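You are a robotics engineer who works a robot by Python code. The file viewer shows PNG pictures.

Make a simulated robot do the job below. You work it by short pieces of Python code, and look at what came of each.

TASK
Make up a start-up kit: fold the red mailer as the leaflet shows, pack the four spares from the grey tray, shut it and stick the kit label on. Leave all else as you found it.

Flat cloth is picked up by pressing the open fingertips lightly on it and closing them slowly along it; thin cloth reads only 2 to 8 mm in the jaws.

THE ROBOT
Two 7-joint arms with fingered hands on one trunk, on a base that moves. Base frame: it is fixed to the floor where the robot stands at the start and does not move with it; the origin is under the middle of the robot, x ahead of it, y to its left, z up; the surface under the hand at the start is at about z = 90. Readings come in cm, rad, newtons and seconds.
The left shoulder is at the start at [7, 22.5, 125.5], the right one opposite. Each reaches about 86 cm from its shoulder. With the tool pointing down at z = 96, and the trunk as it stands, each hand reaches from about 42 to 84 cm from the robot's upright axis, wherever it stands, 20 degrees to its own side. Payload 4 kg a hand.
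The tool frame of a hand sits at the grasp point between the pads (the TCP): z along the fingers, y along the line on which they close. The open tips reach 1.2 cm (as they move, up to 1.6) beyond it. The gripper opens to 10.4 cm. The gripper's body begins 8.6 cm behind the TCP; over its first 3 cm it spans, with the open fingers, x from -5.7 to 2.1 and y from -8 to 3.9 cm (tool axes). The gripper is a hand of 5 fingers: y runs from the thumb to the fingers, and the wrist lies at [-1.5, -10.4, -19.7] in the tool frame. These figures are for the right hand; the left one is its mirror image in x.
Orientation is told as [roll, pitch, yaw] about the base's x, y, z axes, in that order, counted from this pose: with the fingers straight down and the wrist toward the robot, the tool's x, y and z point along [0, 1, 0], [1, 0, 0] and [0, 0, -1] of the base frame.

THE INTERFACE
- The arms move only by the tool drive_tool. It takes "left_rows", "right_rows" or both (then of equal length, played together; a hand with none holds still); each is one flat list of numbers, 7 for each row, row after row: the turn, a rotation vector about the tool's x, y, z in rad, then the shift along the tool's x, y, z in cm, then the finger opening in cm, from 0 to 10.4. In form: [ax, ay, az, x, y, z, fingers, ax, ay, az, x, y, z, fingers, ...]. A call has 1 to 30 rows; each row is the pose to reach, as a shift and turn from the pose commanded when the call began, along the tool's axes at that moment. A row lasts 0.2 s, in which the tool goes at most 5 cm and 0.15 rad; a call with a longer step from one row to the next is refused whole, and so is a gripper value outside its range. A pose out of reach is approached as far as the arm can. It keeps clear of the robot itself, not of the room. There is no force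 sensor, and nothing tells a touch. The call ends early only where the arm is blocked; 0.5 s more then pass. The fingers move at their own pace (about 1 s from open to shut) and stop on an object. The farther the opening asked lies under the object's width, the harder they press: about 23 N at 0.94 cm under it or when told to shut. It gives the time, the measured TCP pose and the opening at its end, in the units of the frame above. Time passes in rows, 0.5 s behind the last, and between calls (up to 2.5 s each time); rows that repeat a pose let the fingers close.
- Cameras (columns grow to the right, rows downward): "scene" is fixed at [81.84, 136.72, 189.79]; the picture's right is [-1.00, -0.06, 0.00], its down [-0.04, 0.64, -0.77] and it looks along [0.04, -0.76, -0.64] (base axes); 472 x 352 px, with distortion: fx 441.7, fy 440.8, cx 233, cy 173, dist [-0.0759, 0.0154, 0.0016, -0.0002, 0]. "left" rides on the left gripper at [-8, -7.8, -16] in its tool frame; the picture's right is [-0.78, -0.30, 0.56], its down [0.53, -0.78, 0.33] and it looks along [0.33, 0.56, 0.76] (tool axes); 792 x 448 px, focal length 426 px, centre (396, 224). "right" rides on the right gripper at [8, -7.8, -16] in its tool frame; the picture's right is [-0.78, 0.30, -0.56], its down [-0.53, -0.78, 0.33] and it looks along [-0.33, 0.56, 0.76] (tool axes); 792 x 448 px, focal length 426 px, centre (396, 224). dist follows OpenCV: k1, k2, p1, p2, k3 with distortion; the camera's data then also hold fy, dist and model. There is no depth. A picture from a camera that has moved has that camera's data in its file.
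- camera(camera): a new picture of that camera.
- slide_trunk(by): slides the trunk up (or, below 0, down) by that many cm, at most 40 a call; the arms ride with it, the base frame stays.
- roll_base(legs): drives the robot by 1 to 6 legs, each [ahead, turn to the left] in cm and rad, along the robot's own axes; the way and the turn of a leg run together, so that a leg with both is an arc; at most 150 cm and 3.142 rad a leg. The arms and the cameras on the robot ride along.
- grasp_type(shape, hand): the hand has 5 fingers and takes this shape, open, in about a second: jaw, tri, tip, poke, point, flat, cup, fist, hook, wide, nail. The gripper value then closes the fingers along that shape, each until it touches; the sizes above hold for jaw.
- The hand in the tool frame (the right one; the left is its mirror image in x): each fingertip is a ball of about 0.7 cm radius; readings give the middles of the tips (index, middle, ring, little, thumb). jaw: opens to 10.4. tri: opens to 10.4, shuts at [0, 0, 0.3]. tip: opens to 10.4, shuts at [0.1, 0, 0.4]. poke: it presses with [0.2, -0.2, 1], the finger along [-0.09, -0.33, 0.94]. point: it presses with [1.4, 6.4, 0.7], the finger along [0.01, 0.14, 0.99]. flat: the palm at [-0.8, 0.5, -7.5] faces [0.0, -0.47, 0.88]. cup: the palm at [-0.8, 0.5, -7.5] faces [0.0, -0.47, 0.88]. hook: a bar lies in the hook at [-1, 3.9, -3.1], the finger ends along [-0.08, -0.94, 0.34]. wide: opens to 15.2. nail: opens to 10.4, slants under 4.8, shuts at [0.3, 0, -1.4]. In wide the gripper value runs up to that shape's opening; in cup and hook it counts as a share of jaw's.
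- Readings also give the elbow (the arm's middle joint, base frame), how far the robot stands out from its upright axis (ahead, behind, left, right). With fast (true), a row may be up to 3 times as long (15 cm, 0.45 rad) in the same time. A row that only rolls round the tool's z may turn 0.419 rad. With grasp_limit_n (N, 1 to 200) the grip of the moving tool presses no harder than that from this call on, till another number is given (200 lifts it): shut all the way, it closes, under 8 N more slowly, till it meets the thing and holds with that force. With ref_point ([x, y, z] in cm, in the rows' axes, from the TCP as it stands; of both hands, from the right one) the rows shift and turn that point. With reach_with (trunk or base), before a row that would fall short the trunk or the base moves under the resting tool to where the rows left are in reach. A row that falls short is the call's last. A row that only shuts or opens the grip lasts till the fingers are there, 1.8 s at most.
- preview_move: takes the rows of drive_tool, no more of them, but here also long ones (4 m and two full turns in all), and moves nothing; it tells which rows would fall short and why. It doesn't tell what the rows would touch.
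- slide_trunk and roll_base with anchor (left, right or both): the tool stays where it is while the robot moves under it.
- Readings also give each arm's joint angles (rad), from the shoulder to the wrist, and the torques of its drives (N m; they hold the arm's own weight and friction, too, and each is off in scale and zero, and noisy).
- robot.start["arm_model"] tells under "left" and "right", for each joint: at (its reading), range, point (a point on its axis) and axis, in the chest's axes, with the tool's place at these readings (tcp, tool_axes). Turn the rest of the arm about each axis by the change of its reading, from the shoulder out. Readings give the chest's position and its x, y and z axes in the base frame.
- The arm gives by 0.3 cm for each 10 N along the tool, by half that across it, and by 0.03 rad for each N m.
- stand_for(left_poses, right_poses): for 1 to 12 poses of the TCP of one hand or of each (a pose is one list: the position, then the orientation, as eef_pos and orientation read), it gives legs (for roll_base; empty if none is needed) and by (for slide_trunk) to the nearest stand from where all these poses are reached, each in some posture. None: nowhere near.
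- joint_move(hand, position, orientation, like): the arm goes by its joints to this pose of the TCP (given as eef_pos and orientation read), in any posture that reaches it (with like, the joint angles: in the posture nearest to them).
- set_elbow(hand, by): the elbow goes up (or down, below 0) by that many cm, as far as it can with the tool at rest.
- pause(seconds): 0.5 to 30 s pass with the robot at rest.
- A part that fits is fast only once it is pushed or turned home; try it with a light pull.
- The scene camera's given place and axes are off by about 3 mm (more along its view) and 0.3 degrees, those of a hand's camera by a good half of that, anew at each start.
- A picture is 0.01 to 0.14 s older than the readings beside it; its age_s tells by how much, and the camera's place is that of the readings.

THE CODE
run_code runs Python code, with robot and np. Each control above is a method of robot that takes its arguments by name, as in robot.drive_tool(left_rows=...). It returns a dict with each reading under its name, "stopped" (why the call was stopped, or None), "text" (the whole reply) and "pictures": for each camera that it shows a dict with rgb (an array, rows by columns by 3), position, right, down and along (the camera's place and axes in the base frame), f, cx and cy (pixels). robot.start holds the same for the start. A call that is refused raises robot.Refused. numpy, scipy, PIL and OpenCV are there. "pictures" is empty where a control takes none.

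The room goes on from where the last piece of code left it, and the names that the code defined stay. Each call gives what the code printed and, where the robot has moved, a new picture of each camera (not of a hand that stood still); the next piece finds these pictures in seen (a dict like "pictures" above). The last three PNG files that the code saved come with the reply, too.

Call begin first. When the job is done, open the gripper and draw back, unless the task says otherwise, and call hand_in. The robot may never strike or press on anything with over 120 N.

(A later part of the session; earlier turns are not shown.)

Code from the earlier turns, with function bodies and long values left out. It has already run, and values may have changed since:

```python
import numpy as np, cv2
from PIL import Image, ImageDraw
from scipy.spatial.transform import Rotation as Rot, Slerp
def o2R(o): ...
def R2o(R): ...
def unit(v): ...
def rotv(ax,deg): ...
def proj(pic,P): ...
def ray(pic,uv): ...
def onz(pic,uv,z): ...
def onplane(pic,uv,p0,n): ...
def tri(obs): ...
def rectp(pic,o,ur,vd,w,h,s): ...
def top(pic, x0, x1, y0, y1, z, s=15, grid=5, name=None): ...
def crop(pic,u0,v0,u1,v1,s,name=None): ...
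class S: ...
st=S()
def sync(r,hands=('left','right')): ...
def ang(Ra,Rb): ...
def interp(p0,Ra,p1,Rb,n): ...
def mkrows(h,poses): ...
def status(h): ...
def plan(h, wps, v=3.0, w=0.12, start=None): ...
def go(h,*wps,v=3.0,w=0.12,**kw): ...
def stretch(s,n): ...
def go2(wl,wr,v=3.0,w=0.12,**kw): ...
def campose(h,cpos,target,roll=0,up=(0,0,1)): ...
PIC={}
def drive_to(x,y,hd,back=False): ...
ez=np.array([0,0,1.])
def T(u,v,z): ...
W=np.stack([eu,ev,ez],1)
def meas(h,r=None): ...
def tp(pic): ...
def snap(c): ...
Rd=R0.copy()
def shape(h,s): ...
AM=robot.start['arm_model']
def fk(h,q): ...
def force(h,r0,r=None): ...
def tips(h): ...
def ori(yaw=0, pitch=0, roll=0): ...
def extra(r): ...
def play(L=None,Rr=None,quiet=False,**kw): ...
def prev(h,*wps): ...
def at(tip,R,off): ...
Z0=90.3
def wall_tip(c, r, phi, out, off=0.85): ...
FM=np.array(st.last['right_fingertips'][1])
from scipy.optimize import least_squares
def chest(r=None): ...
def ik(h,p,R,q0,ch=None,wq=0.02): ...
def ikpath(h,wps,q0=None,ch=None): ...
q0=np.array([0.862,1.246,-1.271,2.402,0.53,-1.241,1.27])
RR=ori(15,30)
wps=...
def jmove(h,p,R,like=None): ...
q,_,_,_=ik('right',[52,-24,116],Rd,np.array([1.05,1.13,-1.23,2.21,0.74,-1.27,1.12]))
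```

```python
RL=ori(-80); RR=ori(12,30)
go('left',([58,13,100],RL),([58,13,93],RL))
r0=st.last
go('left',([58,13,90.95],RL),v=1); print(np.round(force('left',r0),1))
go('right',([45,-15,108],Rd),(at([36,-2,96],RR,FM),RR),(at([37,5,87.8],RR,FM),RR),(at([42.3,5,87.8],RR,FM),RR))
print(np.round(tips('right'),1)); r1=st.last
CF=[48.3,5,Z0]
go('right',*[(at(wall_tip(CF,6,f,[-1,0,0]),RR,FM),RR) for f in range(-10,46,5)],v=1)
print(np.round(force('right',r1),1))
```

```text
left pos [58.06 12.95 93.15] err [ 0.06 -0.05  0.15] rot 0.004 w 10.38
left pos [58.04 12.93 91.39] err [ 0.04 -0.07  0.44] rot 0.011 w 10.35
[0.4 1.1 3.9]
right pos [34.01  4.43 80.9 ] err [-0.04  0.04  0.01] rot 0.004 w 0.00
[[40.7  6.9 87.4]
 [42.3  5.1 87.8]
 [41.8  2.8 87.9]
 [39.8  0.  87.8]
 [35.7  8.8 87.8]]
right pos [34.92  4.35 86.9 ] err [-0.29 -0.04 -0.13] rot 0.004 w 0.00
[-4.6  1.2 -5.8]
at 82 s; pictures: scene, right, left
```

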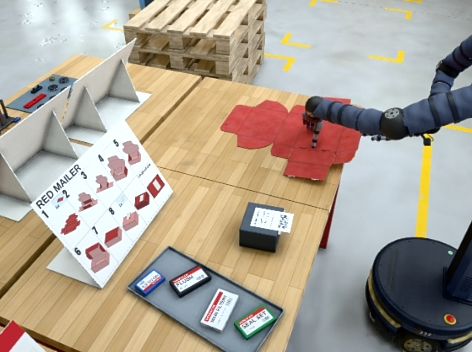

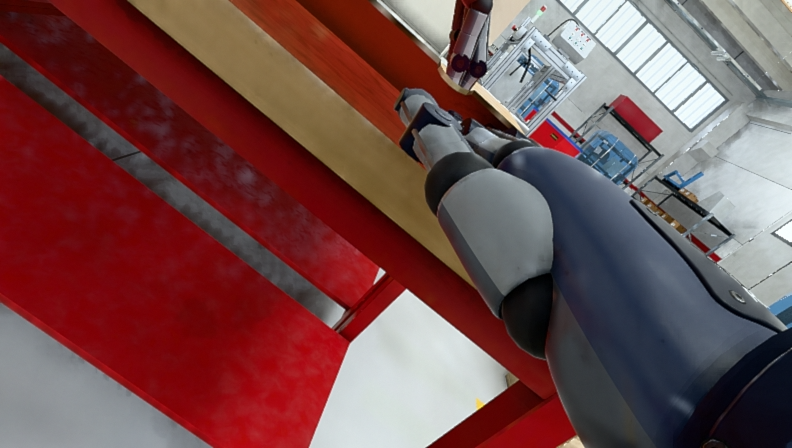

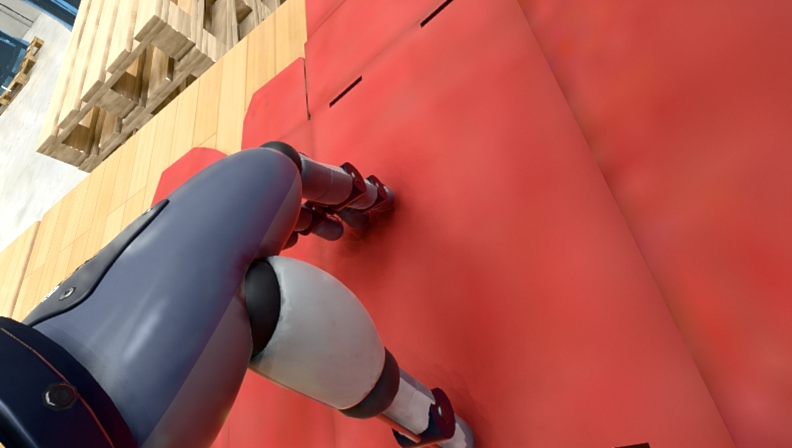

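```python
def see(): 
    return {k:tp(v) for k,v in seen.items()}
def overlay(pic,polys,box=None,s=3,name=None,pts=None):
    u0,v0,u1,v1=box or (0,0,pic['rgb'].shape[1],pic['rgb'].shape[0])
    I=crop(pic,u0,v0,u1,v1,s); d=ImageDraw.Draw(I,'RGBA')
    for k,P in enumerate(polys):
        P=np.array(P,float); col=[(0,255,255,200),(0,255,0,200),(255,255,0,200),(0,0,255,200)][k%4]
        for a,b in zip(P[:-1],P[1:]):
            uv=proj(pic,a+(b-a)*np.linspace(0,1,12)[:,None]); ok=uv[:,0]>-5000
            uv=(uv[ok]+0.5-[u0,v0])*s
            if len(uv)>1: d.line([tuple(x) for x in uv],fill=col,width=1)
    if pts is not None:
        for x in (proj(pic,pts)+0.5-[u0,v0])*s: d.ellipse([x[0]-3,x[1]-3,x[0]+3,x[1]+3],outline=(0,255,0,255))
    if name: I.save(name)
    return I
V=see()
base=[[48.3,-3.7,90.5],[48.3,20.6,90.5],[64.2,20.6,90.5],[64.2,-3.7,90.5],[48.3,-3.7,90.5]]
lf=[[48.3,20.6,90.5],[48.9,37.5,90.5],[63.6,37.5,90.5],[64.2,20.6,90.5]]
overlay(V['scene'],[base,lf],(210,80,400,200),6,'a.png')
overlay(V['left'],[base],None,1.5,'b.png')
```

```text
at 82 s; pictures: a.png, b.png
```

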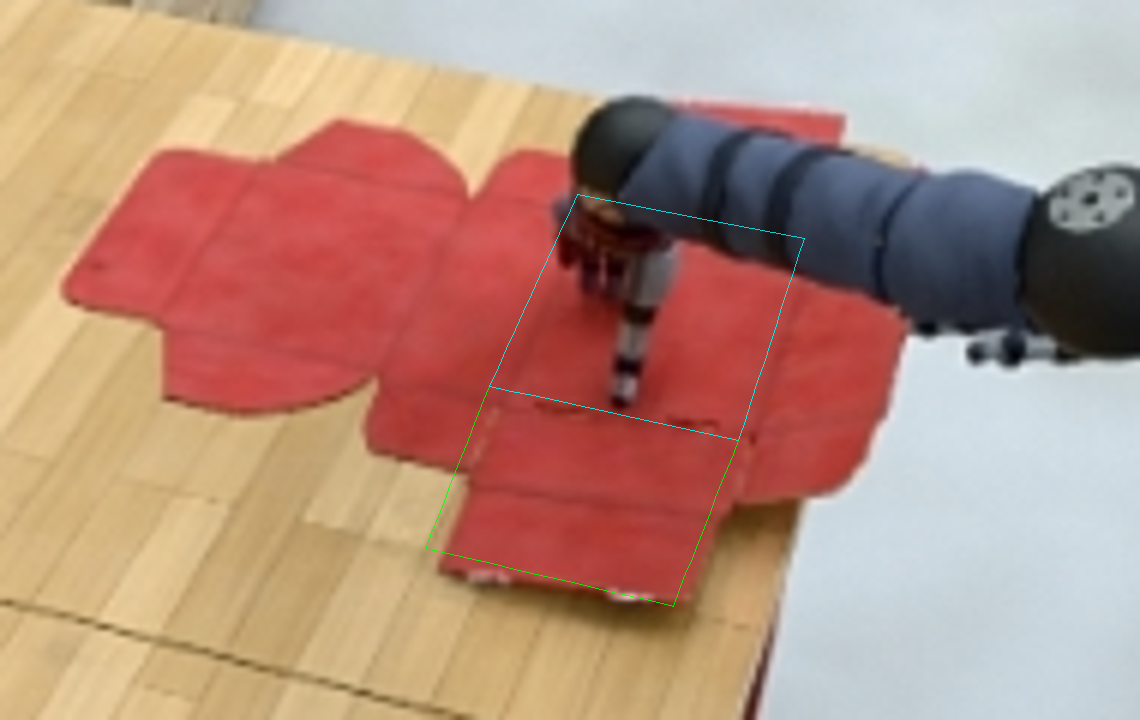

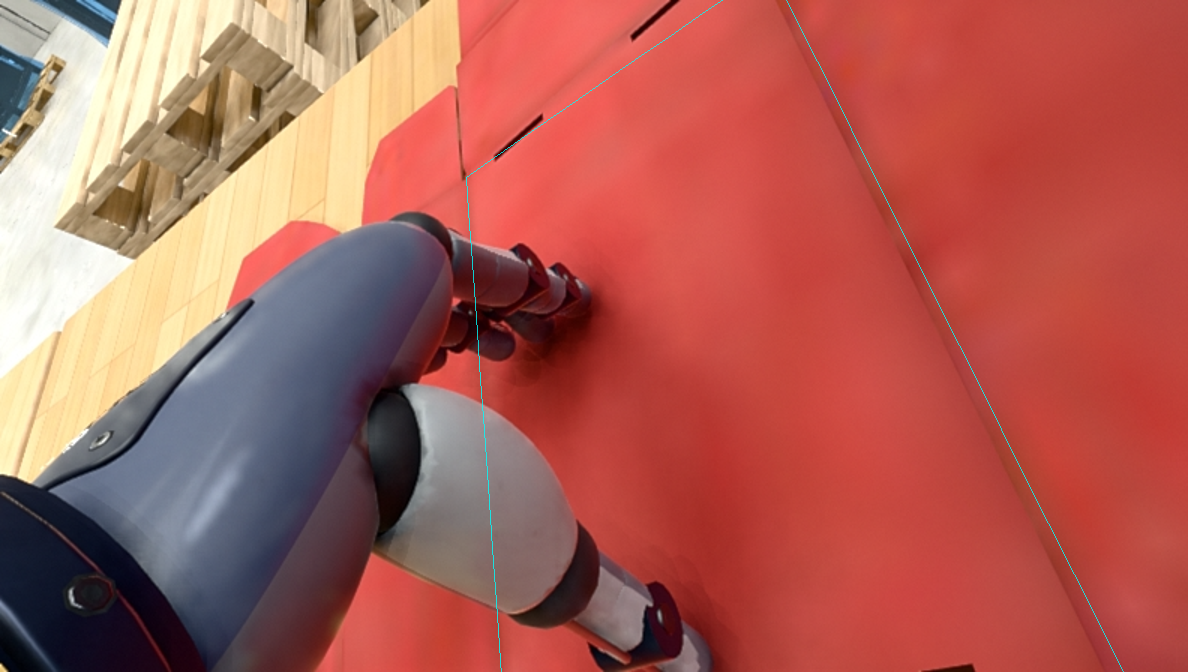

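```python
print(status('left'),np.round(force('left',r0),1),st.last['left_fingertips'])
go('right',(at([42,5,91],RR,FM),RR),(at([38,5,88.5],RR,FM),RR),v=1.5)
print(status('left'),np.round(force('left',r0),1),st.last['left_fingertips'])
go('left',([58,13,95],RL),([55,11,104],ori(-90)))
```

```text
left pos [58.22 12.91 91.86] err [ 0.22 -0.09  0.91] rot 0.011 w 10.17 [ 0.7  1.7 12.5] [[-0.62, 5.8, 0.29], [1.24, 5.9, 0.51], [2.8, 6.0, -0.01], [4.31, 5.77, -1.92], [0.03, -5.98, 0.05]]
right pos [29.83  4.41 81.72] err [0.07 0.02 0.13] rot 0.002 w 0.00
left pos [58.15 12.98 91.39] err [ 0.15 -0.02  0.44] rot 0.013 w 10.39 [2.  0.4 3.2] [[-0.61, 5.91, 0.3], [1.09, 5.94, 0.35], [2.8, 6.0, -0.01], [4.31, 5.77, -1.92], [-0.01, -5.9, 0.16]]
left pos [ 54.95  11.03 104.17] err [-0.05  0.03  0.17] rot 0.006 w 10.39
at 86 s; pictures: scene, right, left
```

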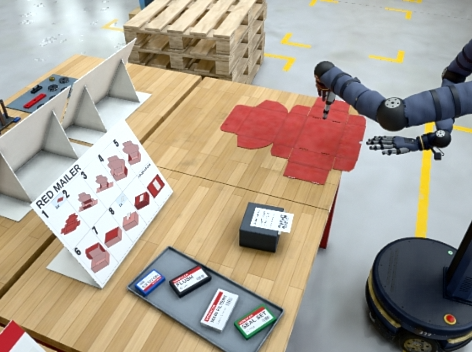

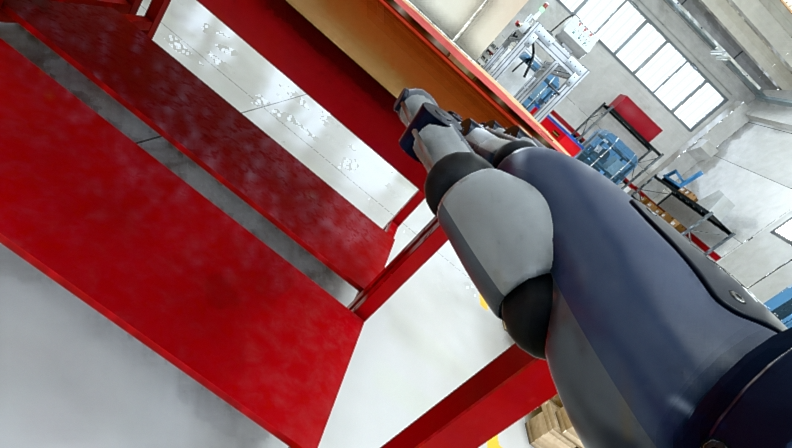

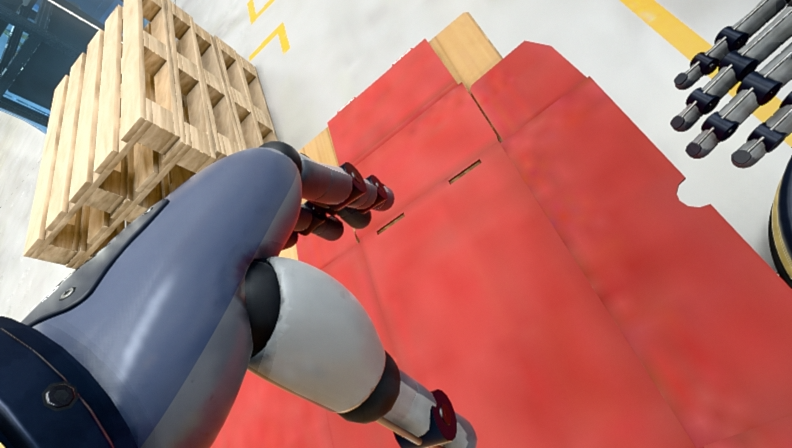

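```python
lib3=r'''
BX=dict(x=56.25,y=8.45,z=90.45,yaw=0,pitch=0,roll=0,F=0,B=0,L=0,T=0,FL=0,FR=0,BL=0,BR=0,DL=0,DR=0,SL=0,SR=0,IL=0,IR=0)
A_,B_=7.95,12.15
def frames(b):
    # each panel: origin, d (away from hinge), s (along hinge), n (inside normal)
    Rb=rotv([0,0,1],b['yaw'])@rotv([0,1,0],b['pitch'])@rotv([1,0,0],b['roll']); o=np.array([b['x'],b['y'],b['z']]); X,Y,Z=Rb.T
    def fold(o,d,s,n,a):
        a=np.radians(a); return (o,d*np.cos(a)+n*np.sin(a),s,n*np.cos(a)-d*np.sin(a))
    f={'base':(o,X,Y,Z)}
    f['F']=fold(o-A_*X,-X,Y,Z,b['F']); f['B']=fold(o+A_*X,X,Y,Z,b['B'])
    p=f['B']; f['L']=fold(p[0]+8.2*p[1],p[1],p[2],p[3],b['L'])
    p=f['L']; f['T']=fold(p[0]+15.4*p[1],p[1],p[2],p[3],b['T'])
    for k,sg in (('L',1),('R',-1)):
        for w in 'FB':
            p=f[w]; f[w+k]=fold(p[0]+sg*11.98*p[2],sg*p[2],p[1],p[3],b[w+k])
        p=f['L']; f['D'+k]=fold(p[0]+sg*11.15*p[2],sg*p[2],p[1],p[3],b['D'+k])
        f['S'+k]=p=fold(o+sg*B_*Y,sg*Y,X,Z,b['S'+k])
        f['P'+k]=p=fold(p[0]+8.4*p[1],p[1],p[2],p[3],b['I'+k]/2)
        f['I'+k]=fold(p[0]+0.65*p[1],p[1],p[2],p[3],b['I'+k]/2)
    return f
EAR=[(0,.2),(7,.2),(7.4,.6),(7.4,6.3),(4.9,7.6),(0,7.9),(0,.2)]
DUST=[(0,.2),(1.5,.5),(3,1.3),(5,3.3),(7.3,6.7),(7.3,12.1),(0,14.7),(0,.2)]
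def rect(l,w,w2=None,l0=0): w2=w2 or w; return [(l0,-w),(l,-w2),(l,w2),(l0,w),(l0,-w)]
INN=[(0,-7.55),(7.9,-7.3),(7.9,-5.6),(8.25,-5.4),(8.25,-3),(7.9,-2.8),(7.9,2.8),(8.25,3),(8.25,5.4),(7.9,5.6),(7.9,7.3),(0,7.55),(0,-7.55)]
OUT={'base':rect(A_,B_,None,-A_),'F':[(0,-11.98),(8.15,-11.98),(8.15,-1.1),(7.4,-.8),(7.1,0),(7.4,.8),(8.15,1.1),(8.15,11.98),(0,11.98),(0,-11.98)],'B':rect(8.2,11.98),'L':rect(15.4,11.15),
 'T':[(0,-10.65),(5.7,-10.65),(7.1,-10.05),(7.7,-8.65),(7.7,8.65),(7.1,10.05),(5.7,10.65),(0,10.65),(0,-10.65)]}
for k in 'LR': OUT.update({'F'+k:EAR,'B'+k:EAR,'D'+k:DUST,'S'+k:rect(8.4,8.0),'I'+k:INN})
def pt(b,k,d,s,n=0):
    o,D,S_,N=frames(b)[k]; return o+d*D+s*S_+n*N
def polys(b,keys=None):
    f=frames(b); out=[]
    for k,P in OUT.items():
        if keys and k not in keys: continue
        o,d,s,n=f[k]; out.append([o+a*d+c*s for a,c in P])
    if not keys or 'base' in keys:
        o,d,s,n=f['base']
        for sy in (1,-1):
            for sx in (1,-1): out.append([o+sx*a*d+sy*c*s for a,c in [(2.6,11.35),(5.8,11.35),(5.8,11.85),(2.6,11.85),(2.6,11.35)]])
    return out
def fit(b,free,obs,verbose=True):
    # obs: (pic,(u,v),panel,d,s) point, or (pic,(u,v),panel,(d0,s0),(d1,s1)) on a line
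    def res(x):
        c=dict(b); c.update(zip(free,x)); f=frames(c); r=[]
        for pic,uv,k,a,e in obs:
            o,d,s,n=f[k]
            if np.isscalar(a): r+=list(proj(pic,o+a*d+e*s)[0]-np.array(uv))
            else:
                p0=o+a[0]*d+a[1]*s; p1=o+e[0]*d+e[1]*s; N=unit(np.cross(p0-pic['position'],p1-pic['position'])); r.append(N@ray(pic,uv)*pic['f'])
        return np.array(r)
    s=least_squares(res,[b[k] for k in free]); c=dict(b); c.update(zip(free,[float(v) for v in s.x]))
    if verbose: print({k:round(c[k],2) for k in free},'res',np.round(s.fun,1))
    return c
'''
open('lib3.py','w').write(lib3); exec(lib3)
V=see()
overlay(V['left'],polys(BX),None,1.7,'a.png')
overlay(PIC['m_s0'],polys(BX),(210,80,400,200),6,'b.png')
overlay(PIC['m_r1'],polys(BX),None,1.7,'c.png')
```

```text
at 86 s; pictures: a.png, b.png, c.png
```

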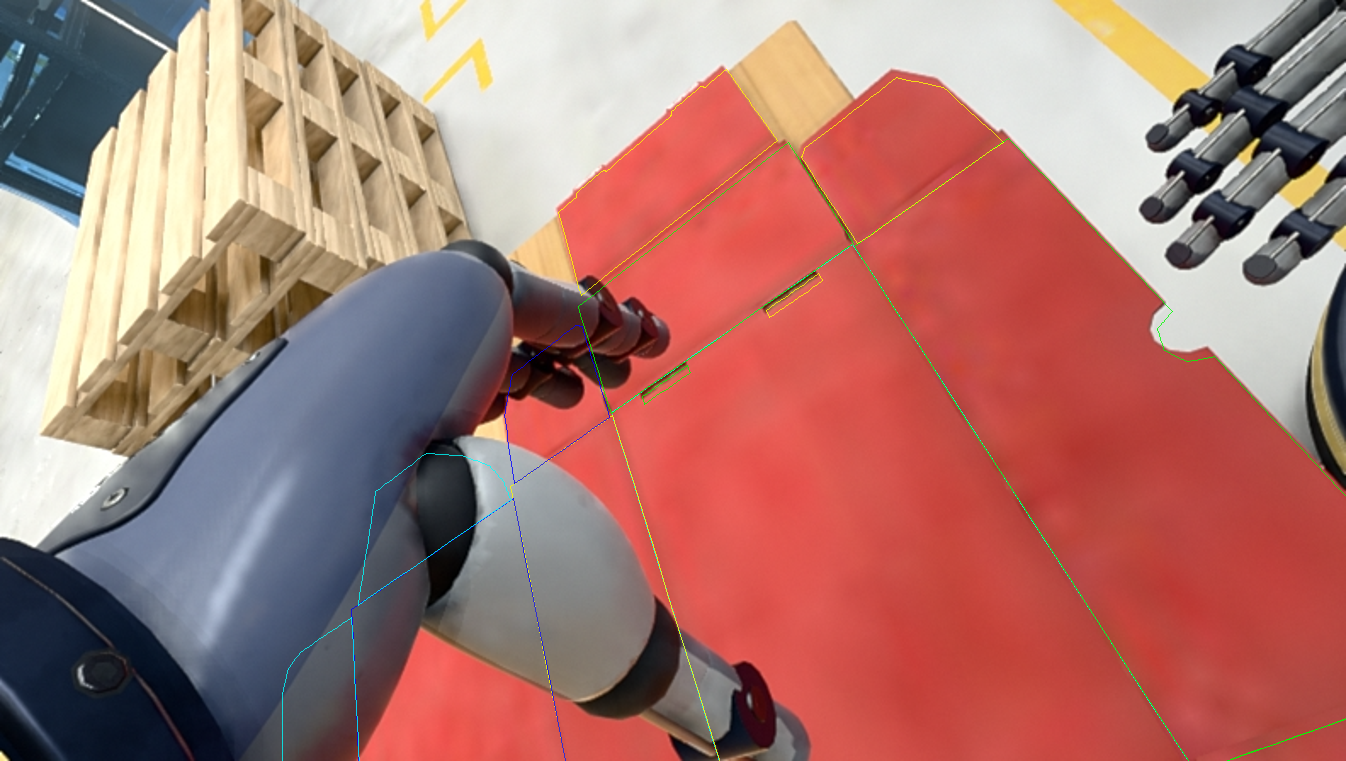

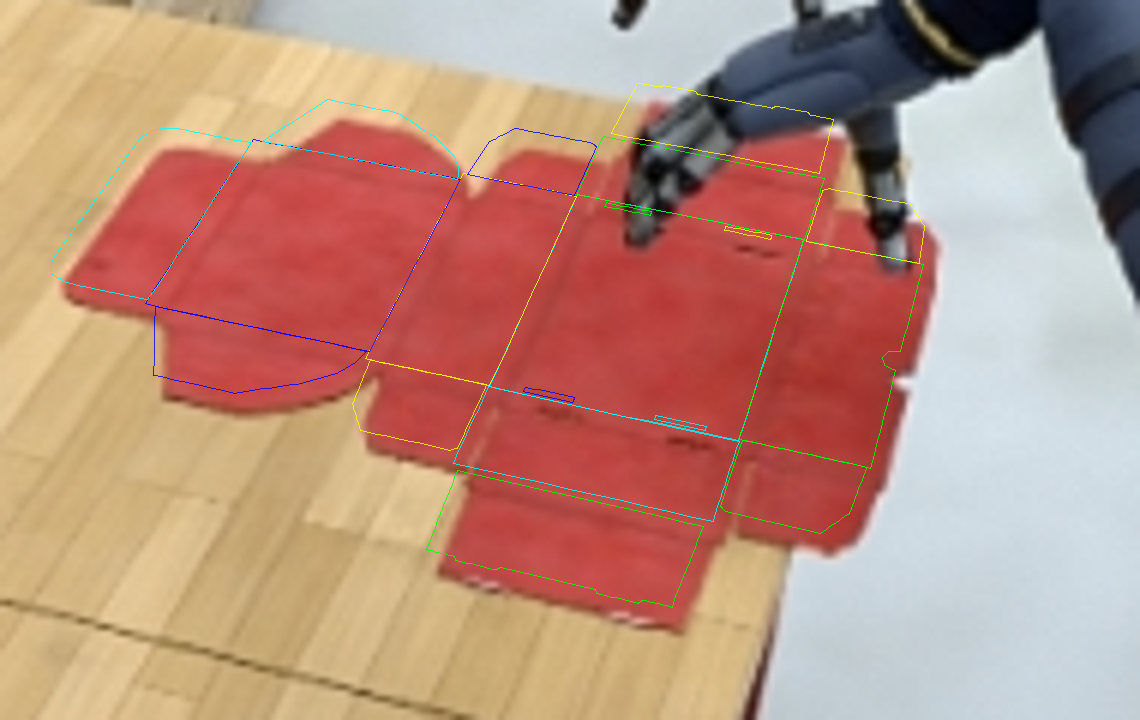

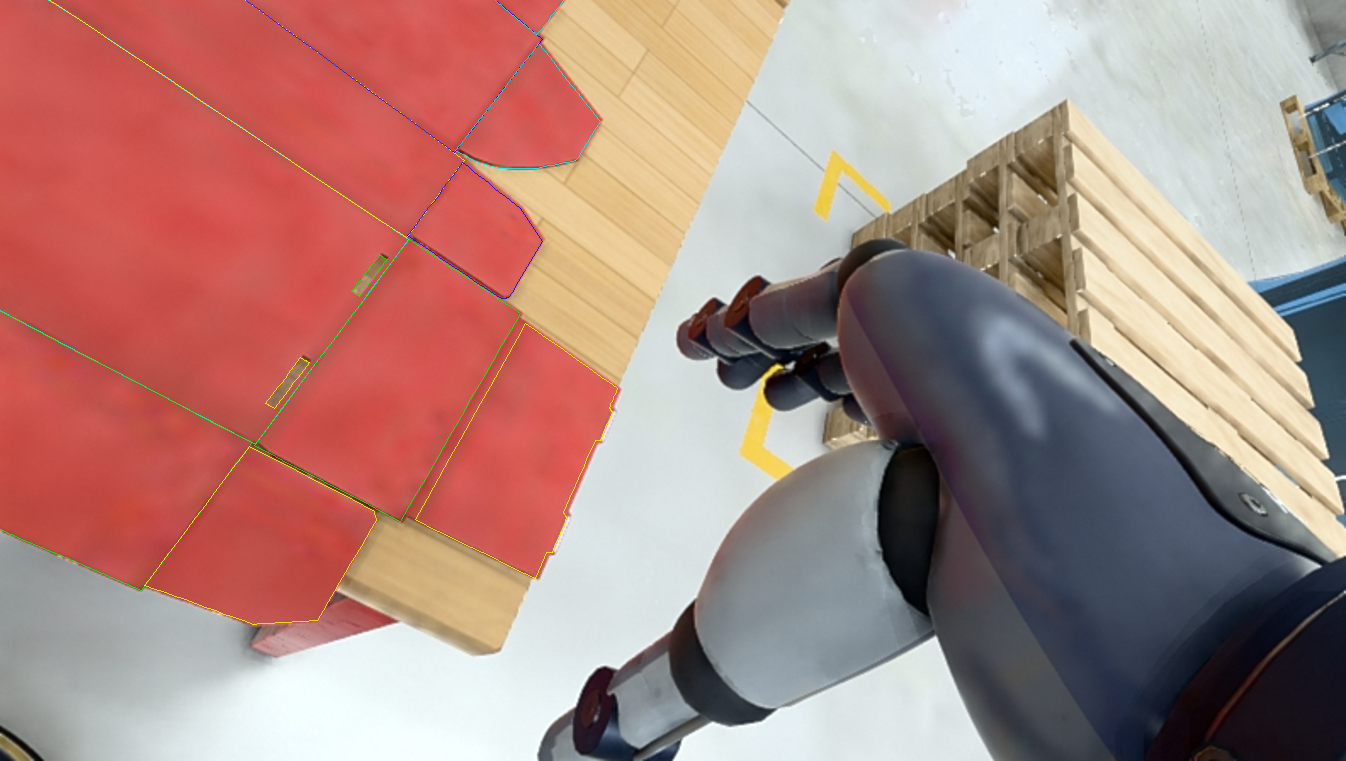

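```python
def tp(pic):
    if pic.get('T'): return pic
    q=dict(pic)
    for k in ('position','right','down','along'): q[k]=W.T@np.array(pic[k])
    if 'dist' in q: q['cx']+=2.2; q['cy']+=3.5
    q['T']=True; return q
RL=ori(-90)
go('left',([55.3,9,93],RL)); r0=st.last
go('left',([55.3,9,90.4],RL),v=1); print(np.round(force('left',r0),1),st.last['left_fingertips'])
CF=[48.3,6,Z0]
go('right',(at([42.3,6,88],RR,FM),RR)); r1=st.last
for lo,hi in ((-10,45),(50,75),(80,95),(100,115)):
    go('right',*[(at(wall_tip(CF,6,f,[-1,0,0]),RR,FM),RR) for f in range(lo,hi+1,5)],v=1)
    print(hi,np.round(force('right',r1),1),status('left'),np.round(force('left',r0),1))
    if hi==75: Image.fromarray(snap('left')['rgb']).save('a.png')
```

```text
left pos [55.3   8.94 93.17] err [ 0.   -0.06  0.17] rot 0.006 w 10.39
left pos [55.53  8.86 91.31] err [ 0.23 -0.14  0.91] rot 0.025 w 10.30
[ 0.3  2.6 13. ] [[-0.61, 5.91, 0.3], [1.07, 5.75, 0.4], [2.8, 6.0, -0.01], [4.31, 5.77, -1.92], [-0.01, -5.9, 0.16]]
right pos [34.04  5.28 81.13] err [-0.02 -0.11  0.04] rot 0.006 w 0.00
right pos [35.05  5.33 86.85] err [-0.16 -0.06 -0.18] rot 0.011 w 0.00
45 [-3.1  2.7 -8.8] left pos [55.39  8.8  91.36] err [ 0.09 -0.2   0.96] rot 0.025 w 9.76 [-0.1  2.4 14.4]
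right pos [37.72  5.21 89.01] err [ 0.04 -0.18  0.05] rot 0.003 w 0.00
75 [-4.8  1.1 -4.9] left pos [55.34  8.74 91.19] err [ 0.04 -0.26  0.79] rot 0.025 w 9.68 [ 0.4 -0.2 12.9]
right pos [39.61  5.41 89.74] err [-0.12  0.02  0.3 ] rot 0.015 w 0.00
95 [-6.7  0.2  0.1] left pos [55.33  8.75 91.21] err [ 0.03 -0.25  0.81] rot 0.026 w 9.58 [ 2.5 -1.6 11.4]
right pos [41.77  5.3  89.42] err [-0.05 -0.09  0.23] rot 0.017 w 0.00
115 [-6.2  1.6 -0.7] left pos [55.32  8.76 91.2 ] err [ 0.02 -0.24  0.8 ] rot 0.026 w 9.59 [ 1.2 -0.5 11.9]
at 98 s; pictures: scene, right, left, a.png
```

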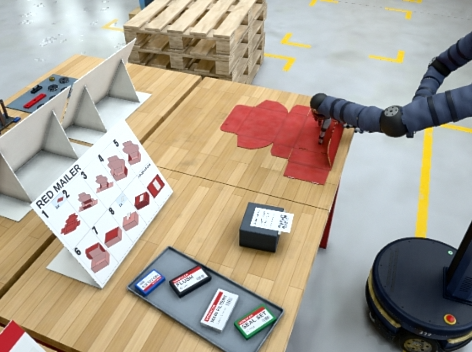

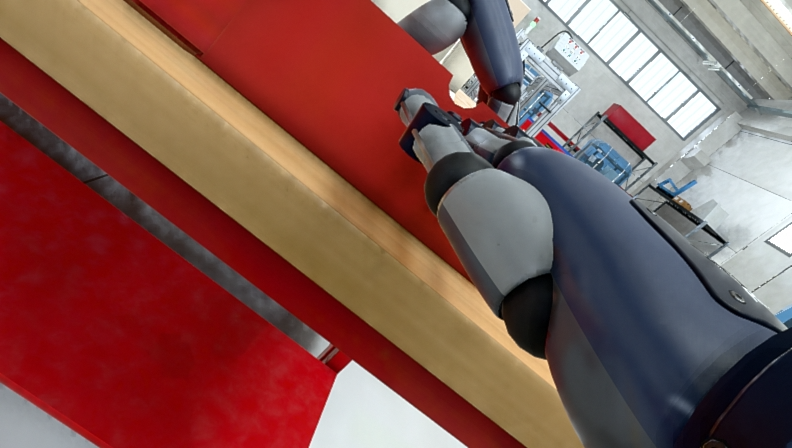

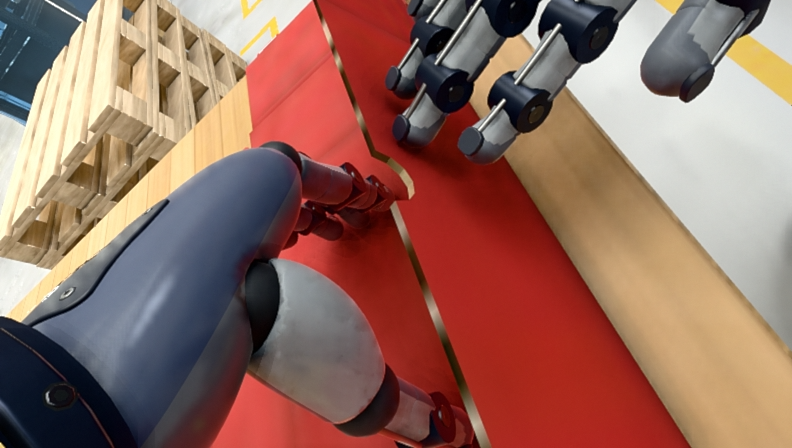

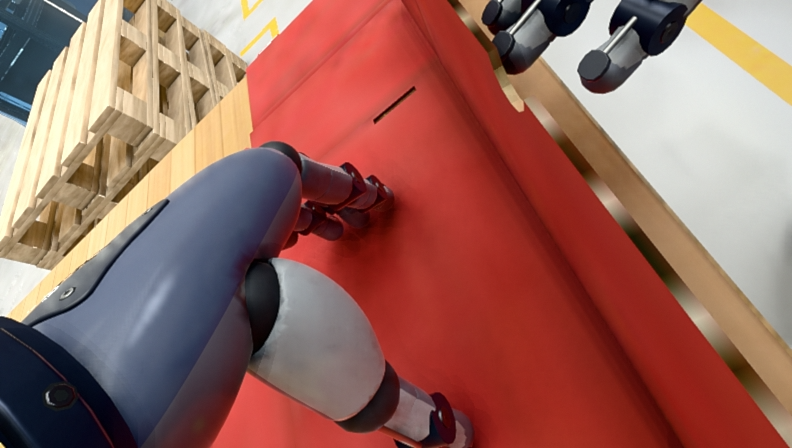

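```python
V=see()
b=fit(dict(BX,F=110),['F'],[(V['left'],(478,400),'F',(8.15,-5),(8.15,5)),(V['left'],(335,55),'F',(8.15,-5),(8.15,5))])
overlay(V['left'],polys(b,['F','base','FR']),None,1.5,'a.png')
go('right',*[(at(wall_tip(CF,6,f,[-1,0,0]),RR,FM),RR) for f in range(110,60,-10)],(at([41,6,95],RR,FM),RR),v=1.5)
```

```text
{'F': 108.57} res [-2.8  5.1]
right pos [32.86  5.44 88.2 ] err [0.1  0.05 0.11] rot 0.003 w 0.00
at 103 s; pictures: scene, right, a.png
```

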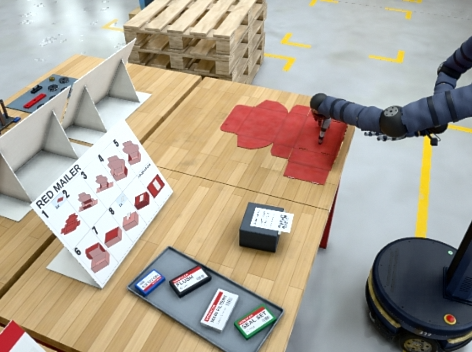

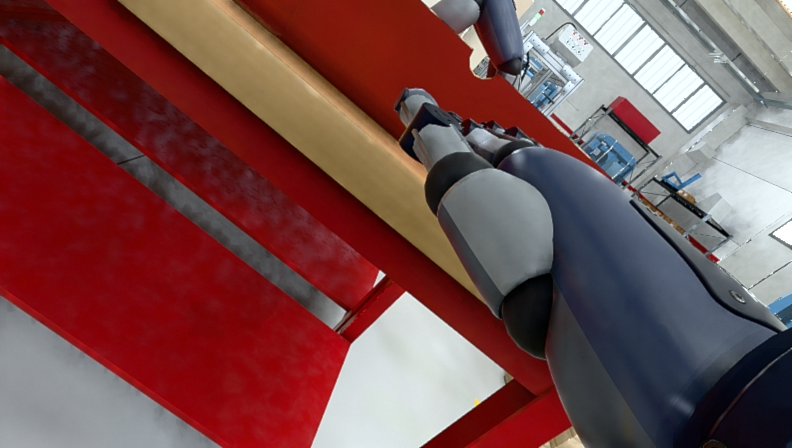

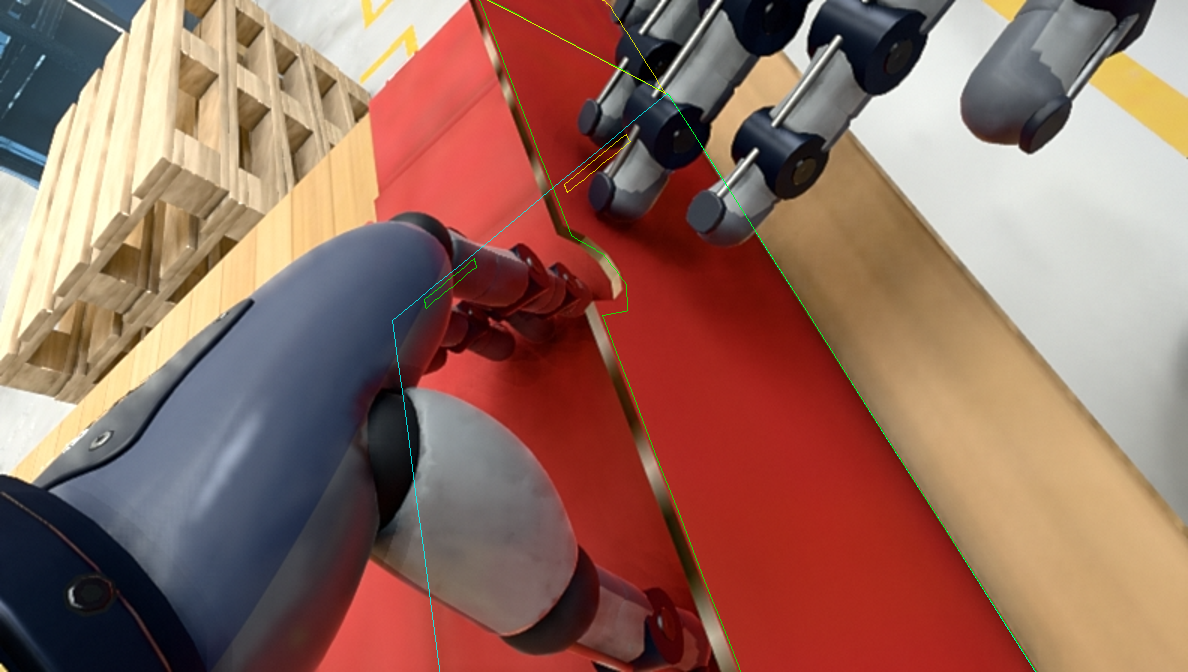

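```python
pl=snap('left'); V=see()
overlay(pl,polys(dict(BX,F=70),['F','base','FR']),None,1.5,'a.png')
overlay(V['right'],polys(dict(BX,F=70),['F','FL']),None,1.5,'b.png')
```

```text
at 105 s; pictures: a.png, b.png
```

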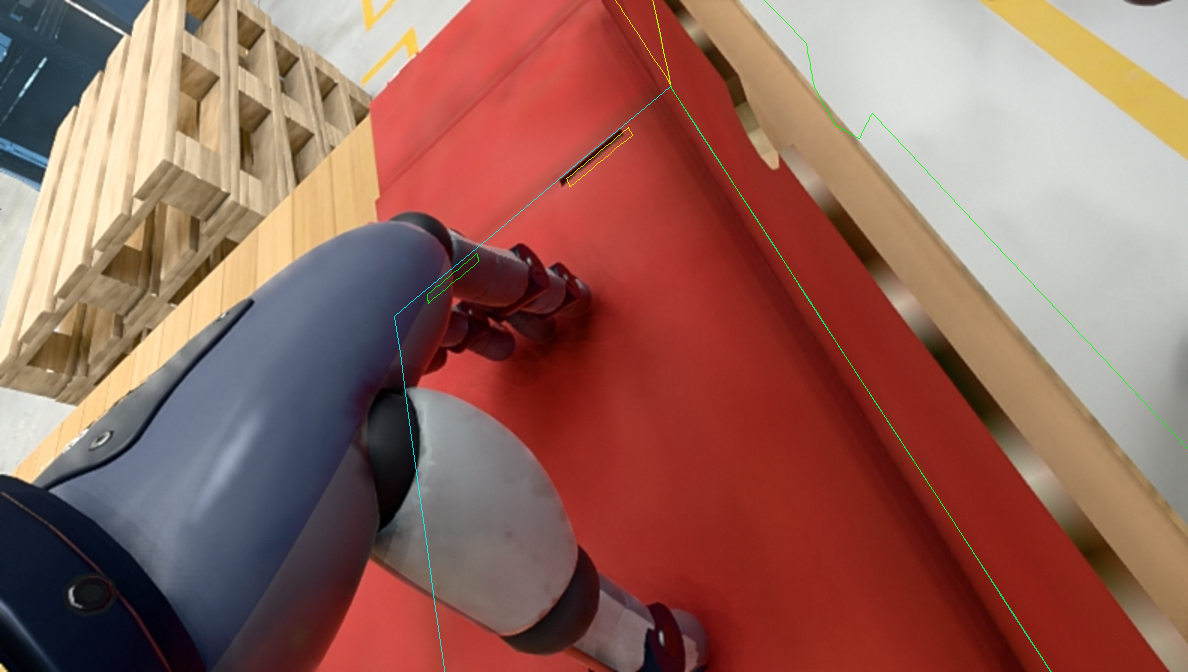

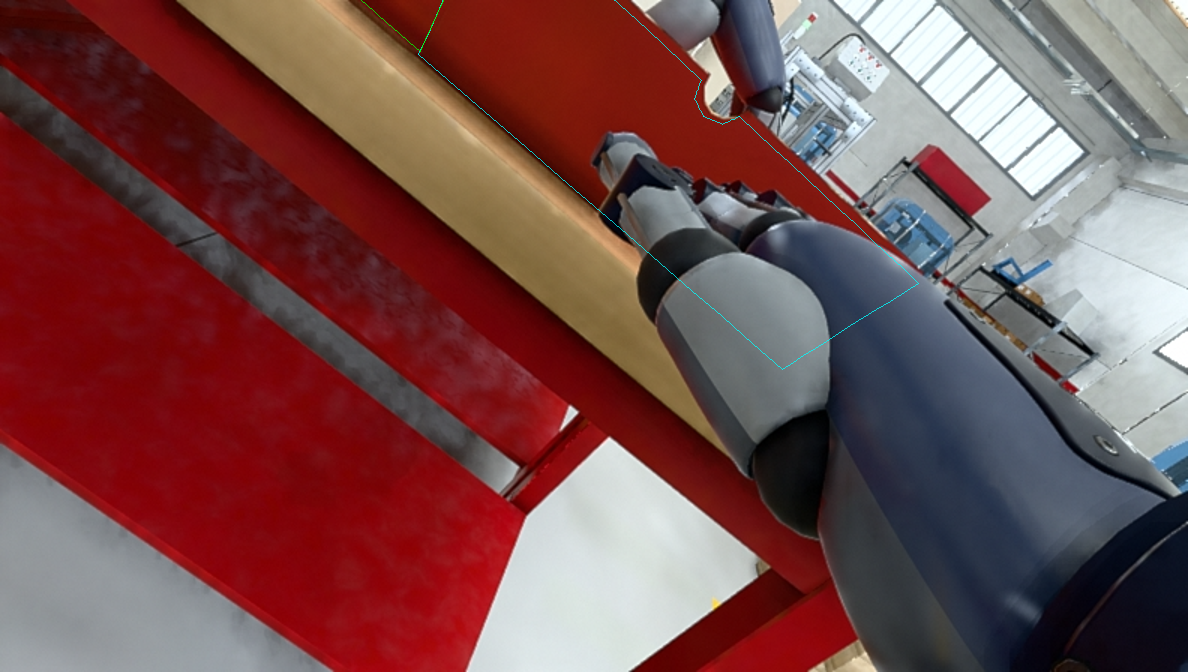

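```python
b=fit(dict(BX,F=80),['F'],[(pl,(1008/1.5,452/1.5),'F',(8.15,-5),(8.15,5))])
go('right',*[(at(wall_tip(CF,6,f,[-1,0,0]),RR,FM),RR) for f in range(75,126,5)],v=1.5)
p1=snap('left')
go('right',*[(at(wall_tip(CF,6,f,[-1,0,0]),RR,FM),RR) for f in range(120,70,-10)],(at([41,6,96],RR,FM),RR),v=1.5)
p2=snap('left')
overlay(p1,polys(dict(BX,F=118),['F','base','FR']),None,1.5,'a.png')
overlay(p2,polys(dict(BX,F=90),['F','base','FR']),None,1.5,'b.png')
```

```text
{'F': 80.35} res [0.]
right pos [42.67  5.46 88.85] err [-0.13  0.07  0.06] rot 0.010 w 0.00
right pos [32.69  5.43 88.98] err [-0.06  0.04 -0.11] rot 0.003 w 0.00
at 112 s; pictures: scene, right, a.png, b.png
```

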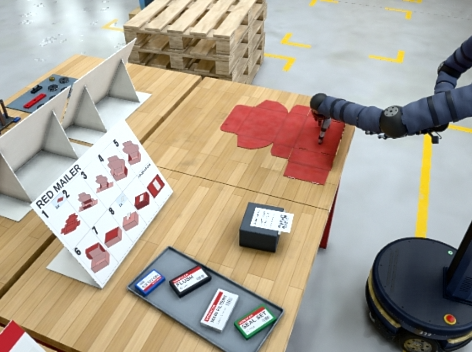

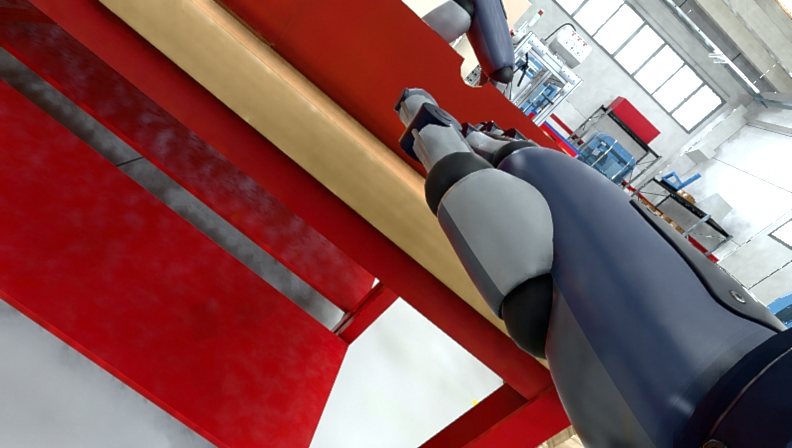

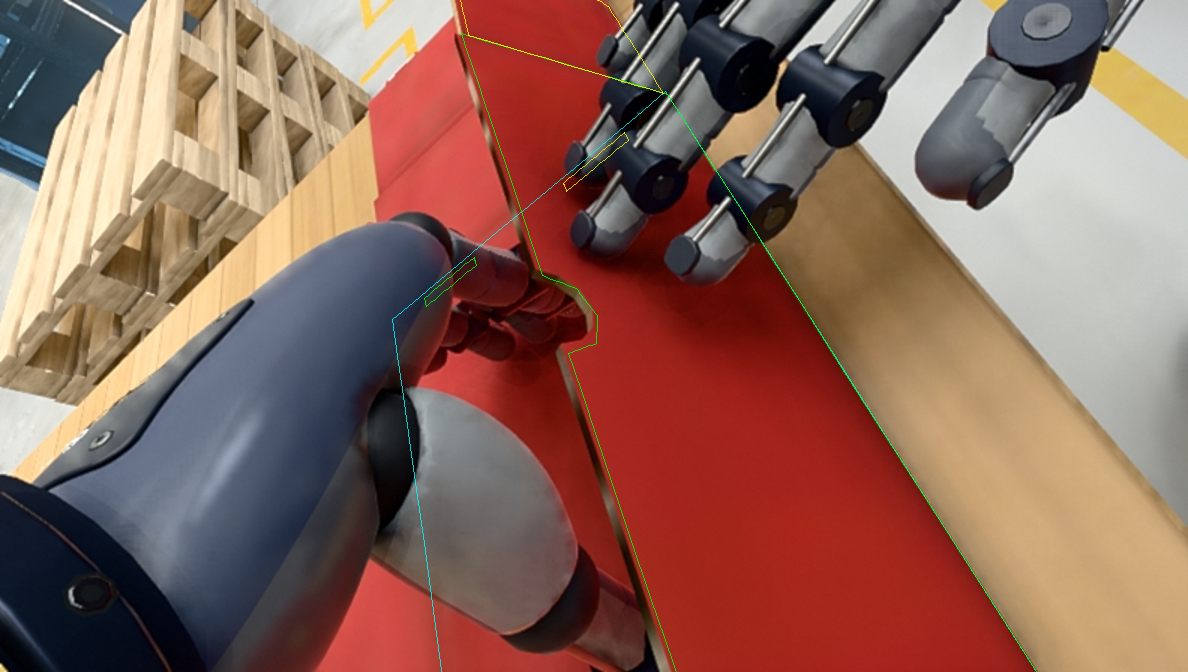

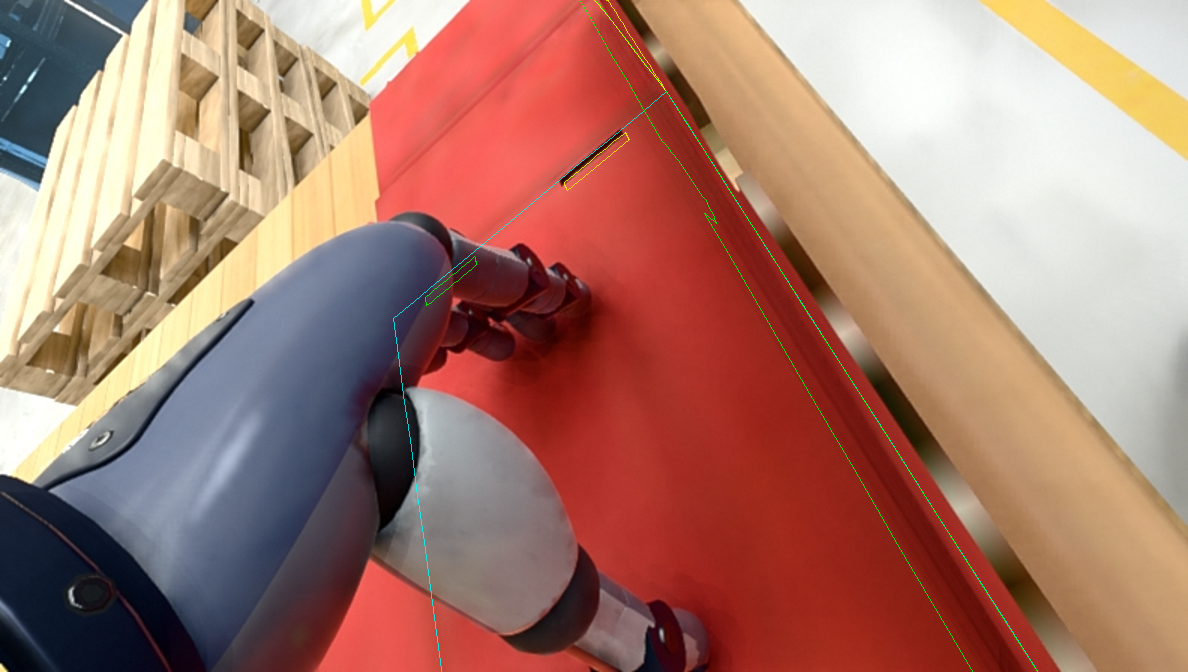

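```python
def measF(pic,row=300):
    # find the tan edge band of the front wall's top along an image row
    im=pic['rgb'].astype(int)[row]; red=(im[:,0]>1.8*im[:,1])&(im[:,0]>60)
    u=np.where(red[500:])[0].max()+500
    b=fit(dict(BX,F=80),['F'],[(pic,(u+0.5,row),'F',(8.15,-5),(8.15,5))],False); return round(b['F'],1)
print('inner edge',measF(pl),measF(p2),measF(snap('left')))
go('right',*[(at(wall_tip(CF,6,f,[-1,0,0]),RR,FM),RR) for f in range(80,126,5)],v=1.5)
robot.pause(seconds=8)
go('right',*[(at(wall_tip(CF,6,f,[-1,0,0]),RR,FM),RR) for f in range(120,70,-10)],(at([41,6,96],RR,FM),RR),v=1.5)
p3=snap('left'); print(measF(p3)); robot.pause(seconds=10); p4=snap('left'); print(measF(p4))
overlay(p4,polys(dict(BX,F=90),['F','base','FR']),None,1.5,'b.png')
```

```text
inner edge 80.7 84.6 84.7
right pos [42.58  5.44 88.88] err [-0.22  0.05  0.09] rot 0.008 w 0.00
right pos [32.75  5.41 89.14] err [-0.    0.02  0.05] rot 0.002 w 0.00
86.2
86.1
at 138 s; pictures: scene, b.png
```

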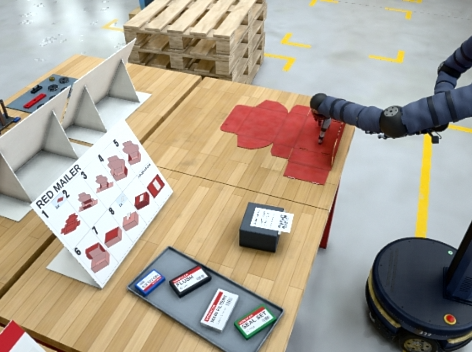

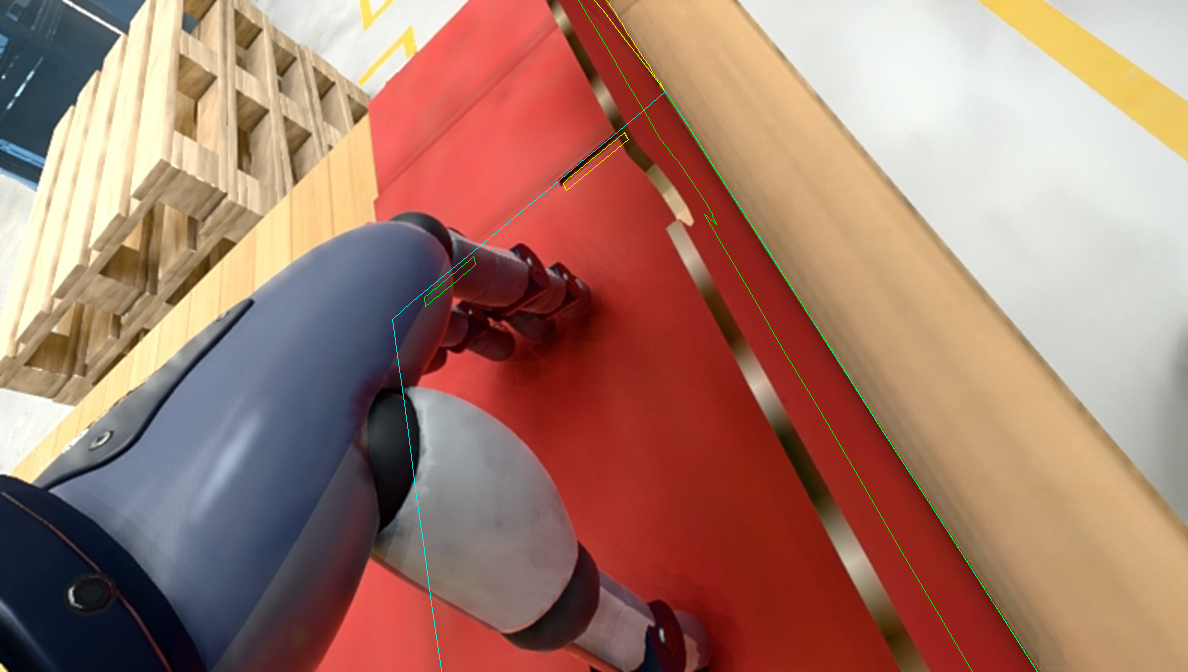

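```python
b=fit(dict(BX,F=90),['F'],[(p4,(825/1.5,500/1.5),'F',(8.15,-5),(8.15,5))]); BX['F']=b['F']
go('right',(at([38,-4,102],RR,FM),RR),([44,-26,108],ori(10,10)))
go('left',([55.3,9,94],RL),([55.3,9,103],RL),([48.7,8.45,104],ori(0),6))
print(prev('left',([48.7,8.45,95],ori(0)),([50.9,13.8,95],ori(-45)),([57.5,16.1,95],ori(-90))))
go('left',([48.7,8.45,95],ori(0),6),v=2)
```

```text
{'F': 93.56} res [0.]
right pos [ 44.13 -26.04 107.99] err [ 0.13 -0.04 -0.01] rot 0.005 w 0.00
left pos [ 48.73   8.4  104.24] err [ 0.03 -0.05  0.24] rot 0.006 w 6.16
every row is in reach
left pos [48.84  8.38 95.07] err [ 0.14 -0.07  0.07] rot 0.004 w 6.16
at 150 s; pictures: scene, right, left
```

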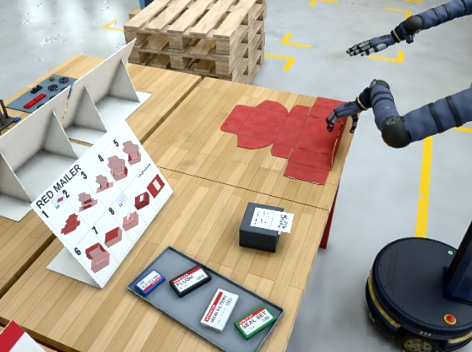

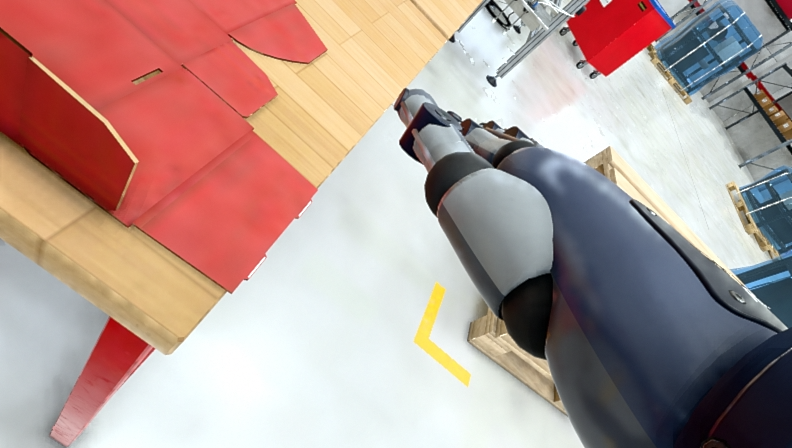

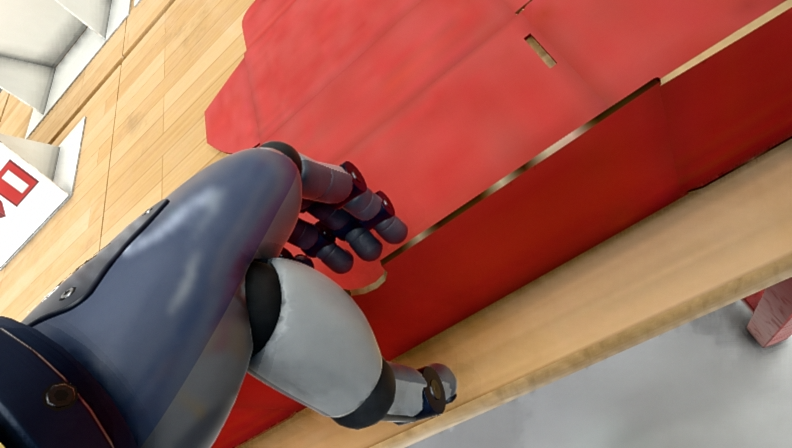

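```python
go('left',(None,None,2,2),(None,None,0,2),(None,None,0,3),grasp_limit_n=20); print(st.last['left_fingertips'])
def carry(h,b0,b1,n=None,dz=0,**kw):
    # move the hand rigidly with the box from pose b0 to pose b1 (x,y,yaw)
    p,R=st.cmd[h]; c0=np.array([b0['x'],b0['y'],0]); c1=np.array([b1['x'],b1['y'],0]); dy=b1['yaw']-b0['yaw']
    n=n or int(max(2,abs(dy)/3,np.linalg.norm(c1-c0)/1.0)); wps=[]
    for k in range(1,n+1):
        t=k/n; Q=rotv([0,0,1],dy*t); wps.append((c0+(c1-c0)*t+Q@(p-c0)+ez*dz*t,Q@R))
    go(h,*wps,**kw)
b1=dict(BX,yaw=-30,x=56.7); carry('left',BX,b1); BX=b1
V={k:snap(k) for k in ('scene','left','right')}
overlay(V['scene'],polys(BX),(200,70,400,200),6,'a.png')
overlay(V['right'],polys(BX),None,1.5,'b.png')
```

```text
left pos [48.79  8.4  95.12] err [ 0.09 -0.05  0.12] rot 0.002 w 0.02
[[-1.1, 0.47, 0.41], [1.07, 0.4, 0.31], [2.71, 0.29, -0.07], [4.23, 0.29, -1.31], [-0.29, -0.72, 0.29]]
left pos [50.31 12.17 95.22] err [ 0.15 -0.05  0.22] rot 0.004 w 0.02
at 157 s; pictures: scene, left, a.png, b.png
```

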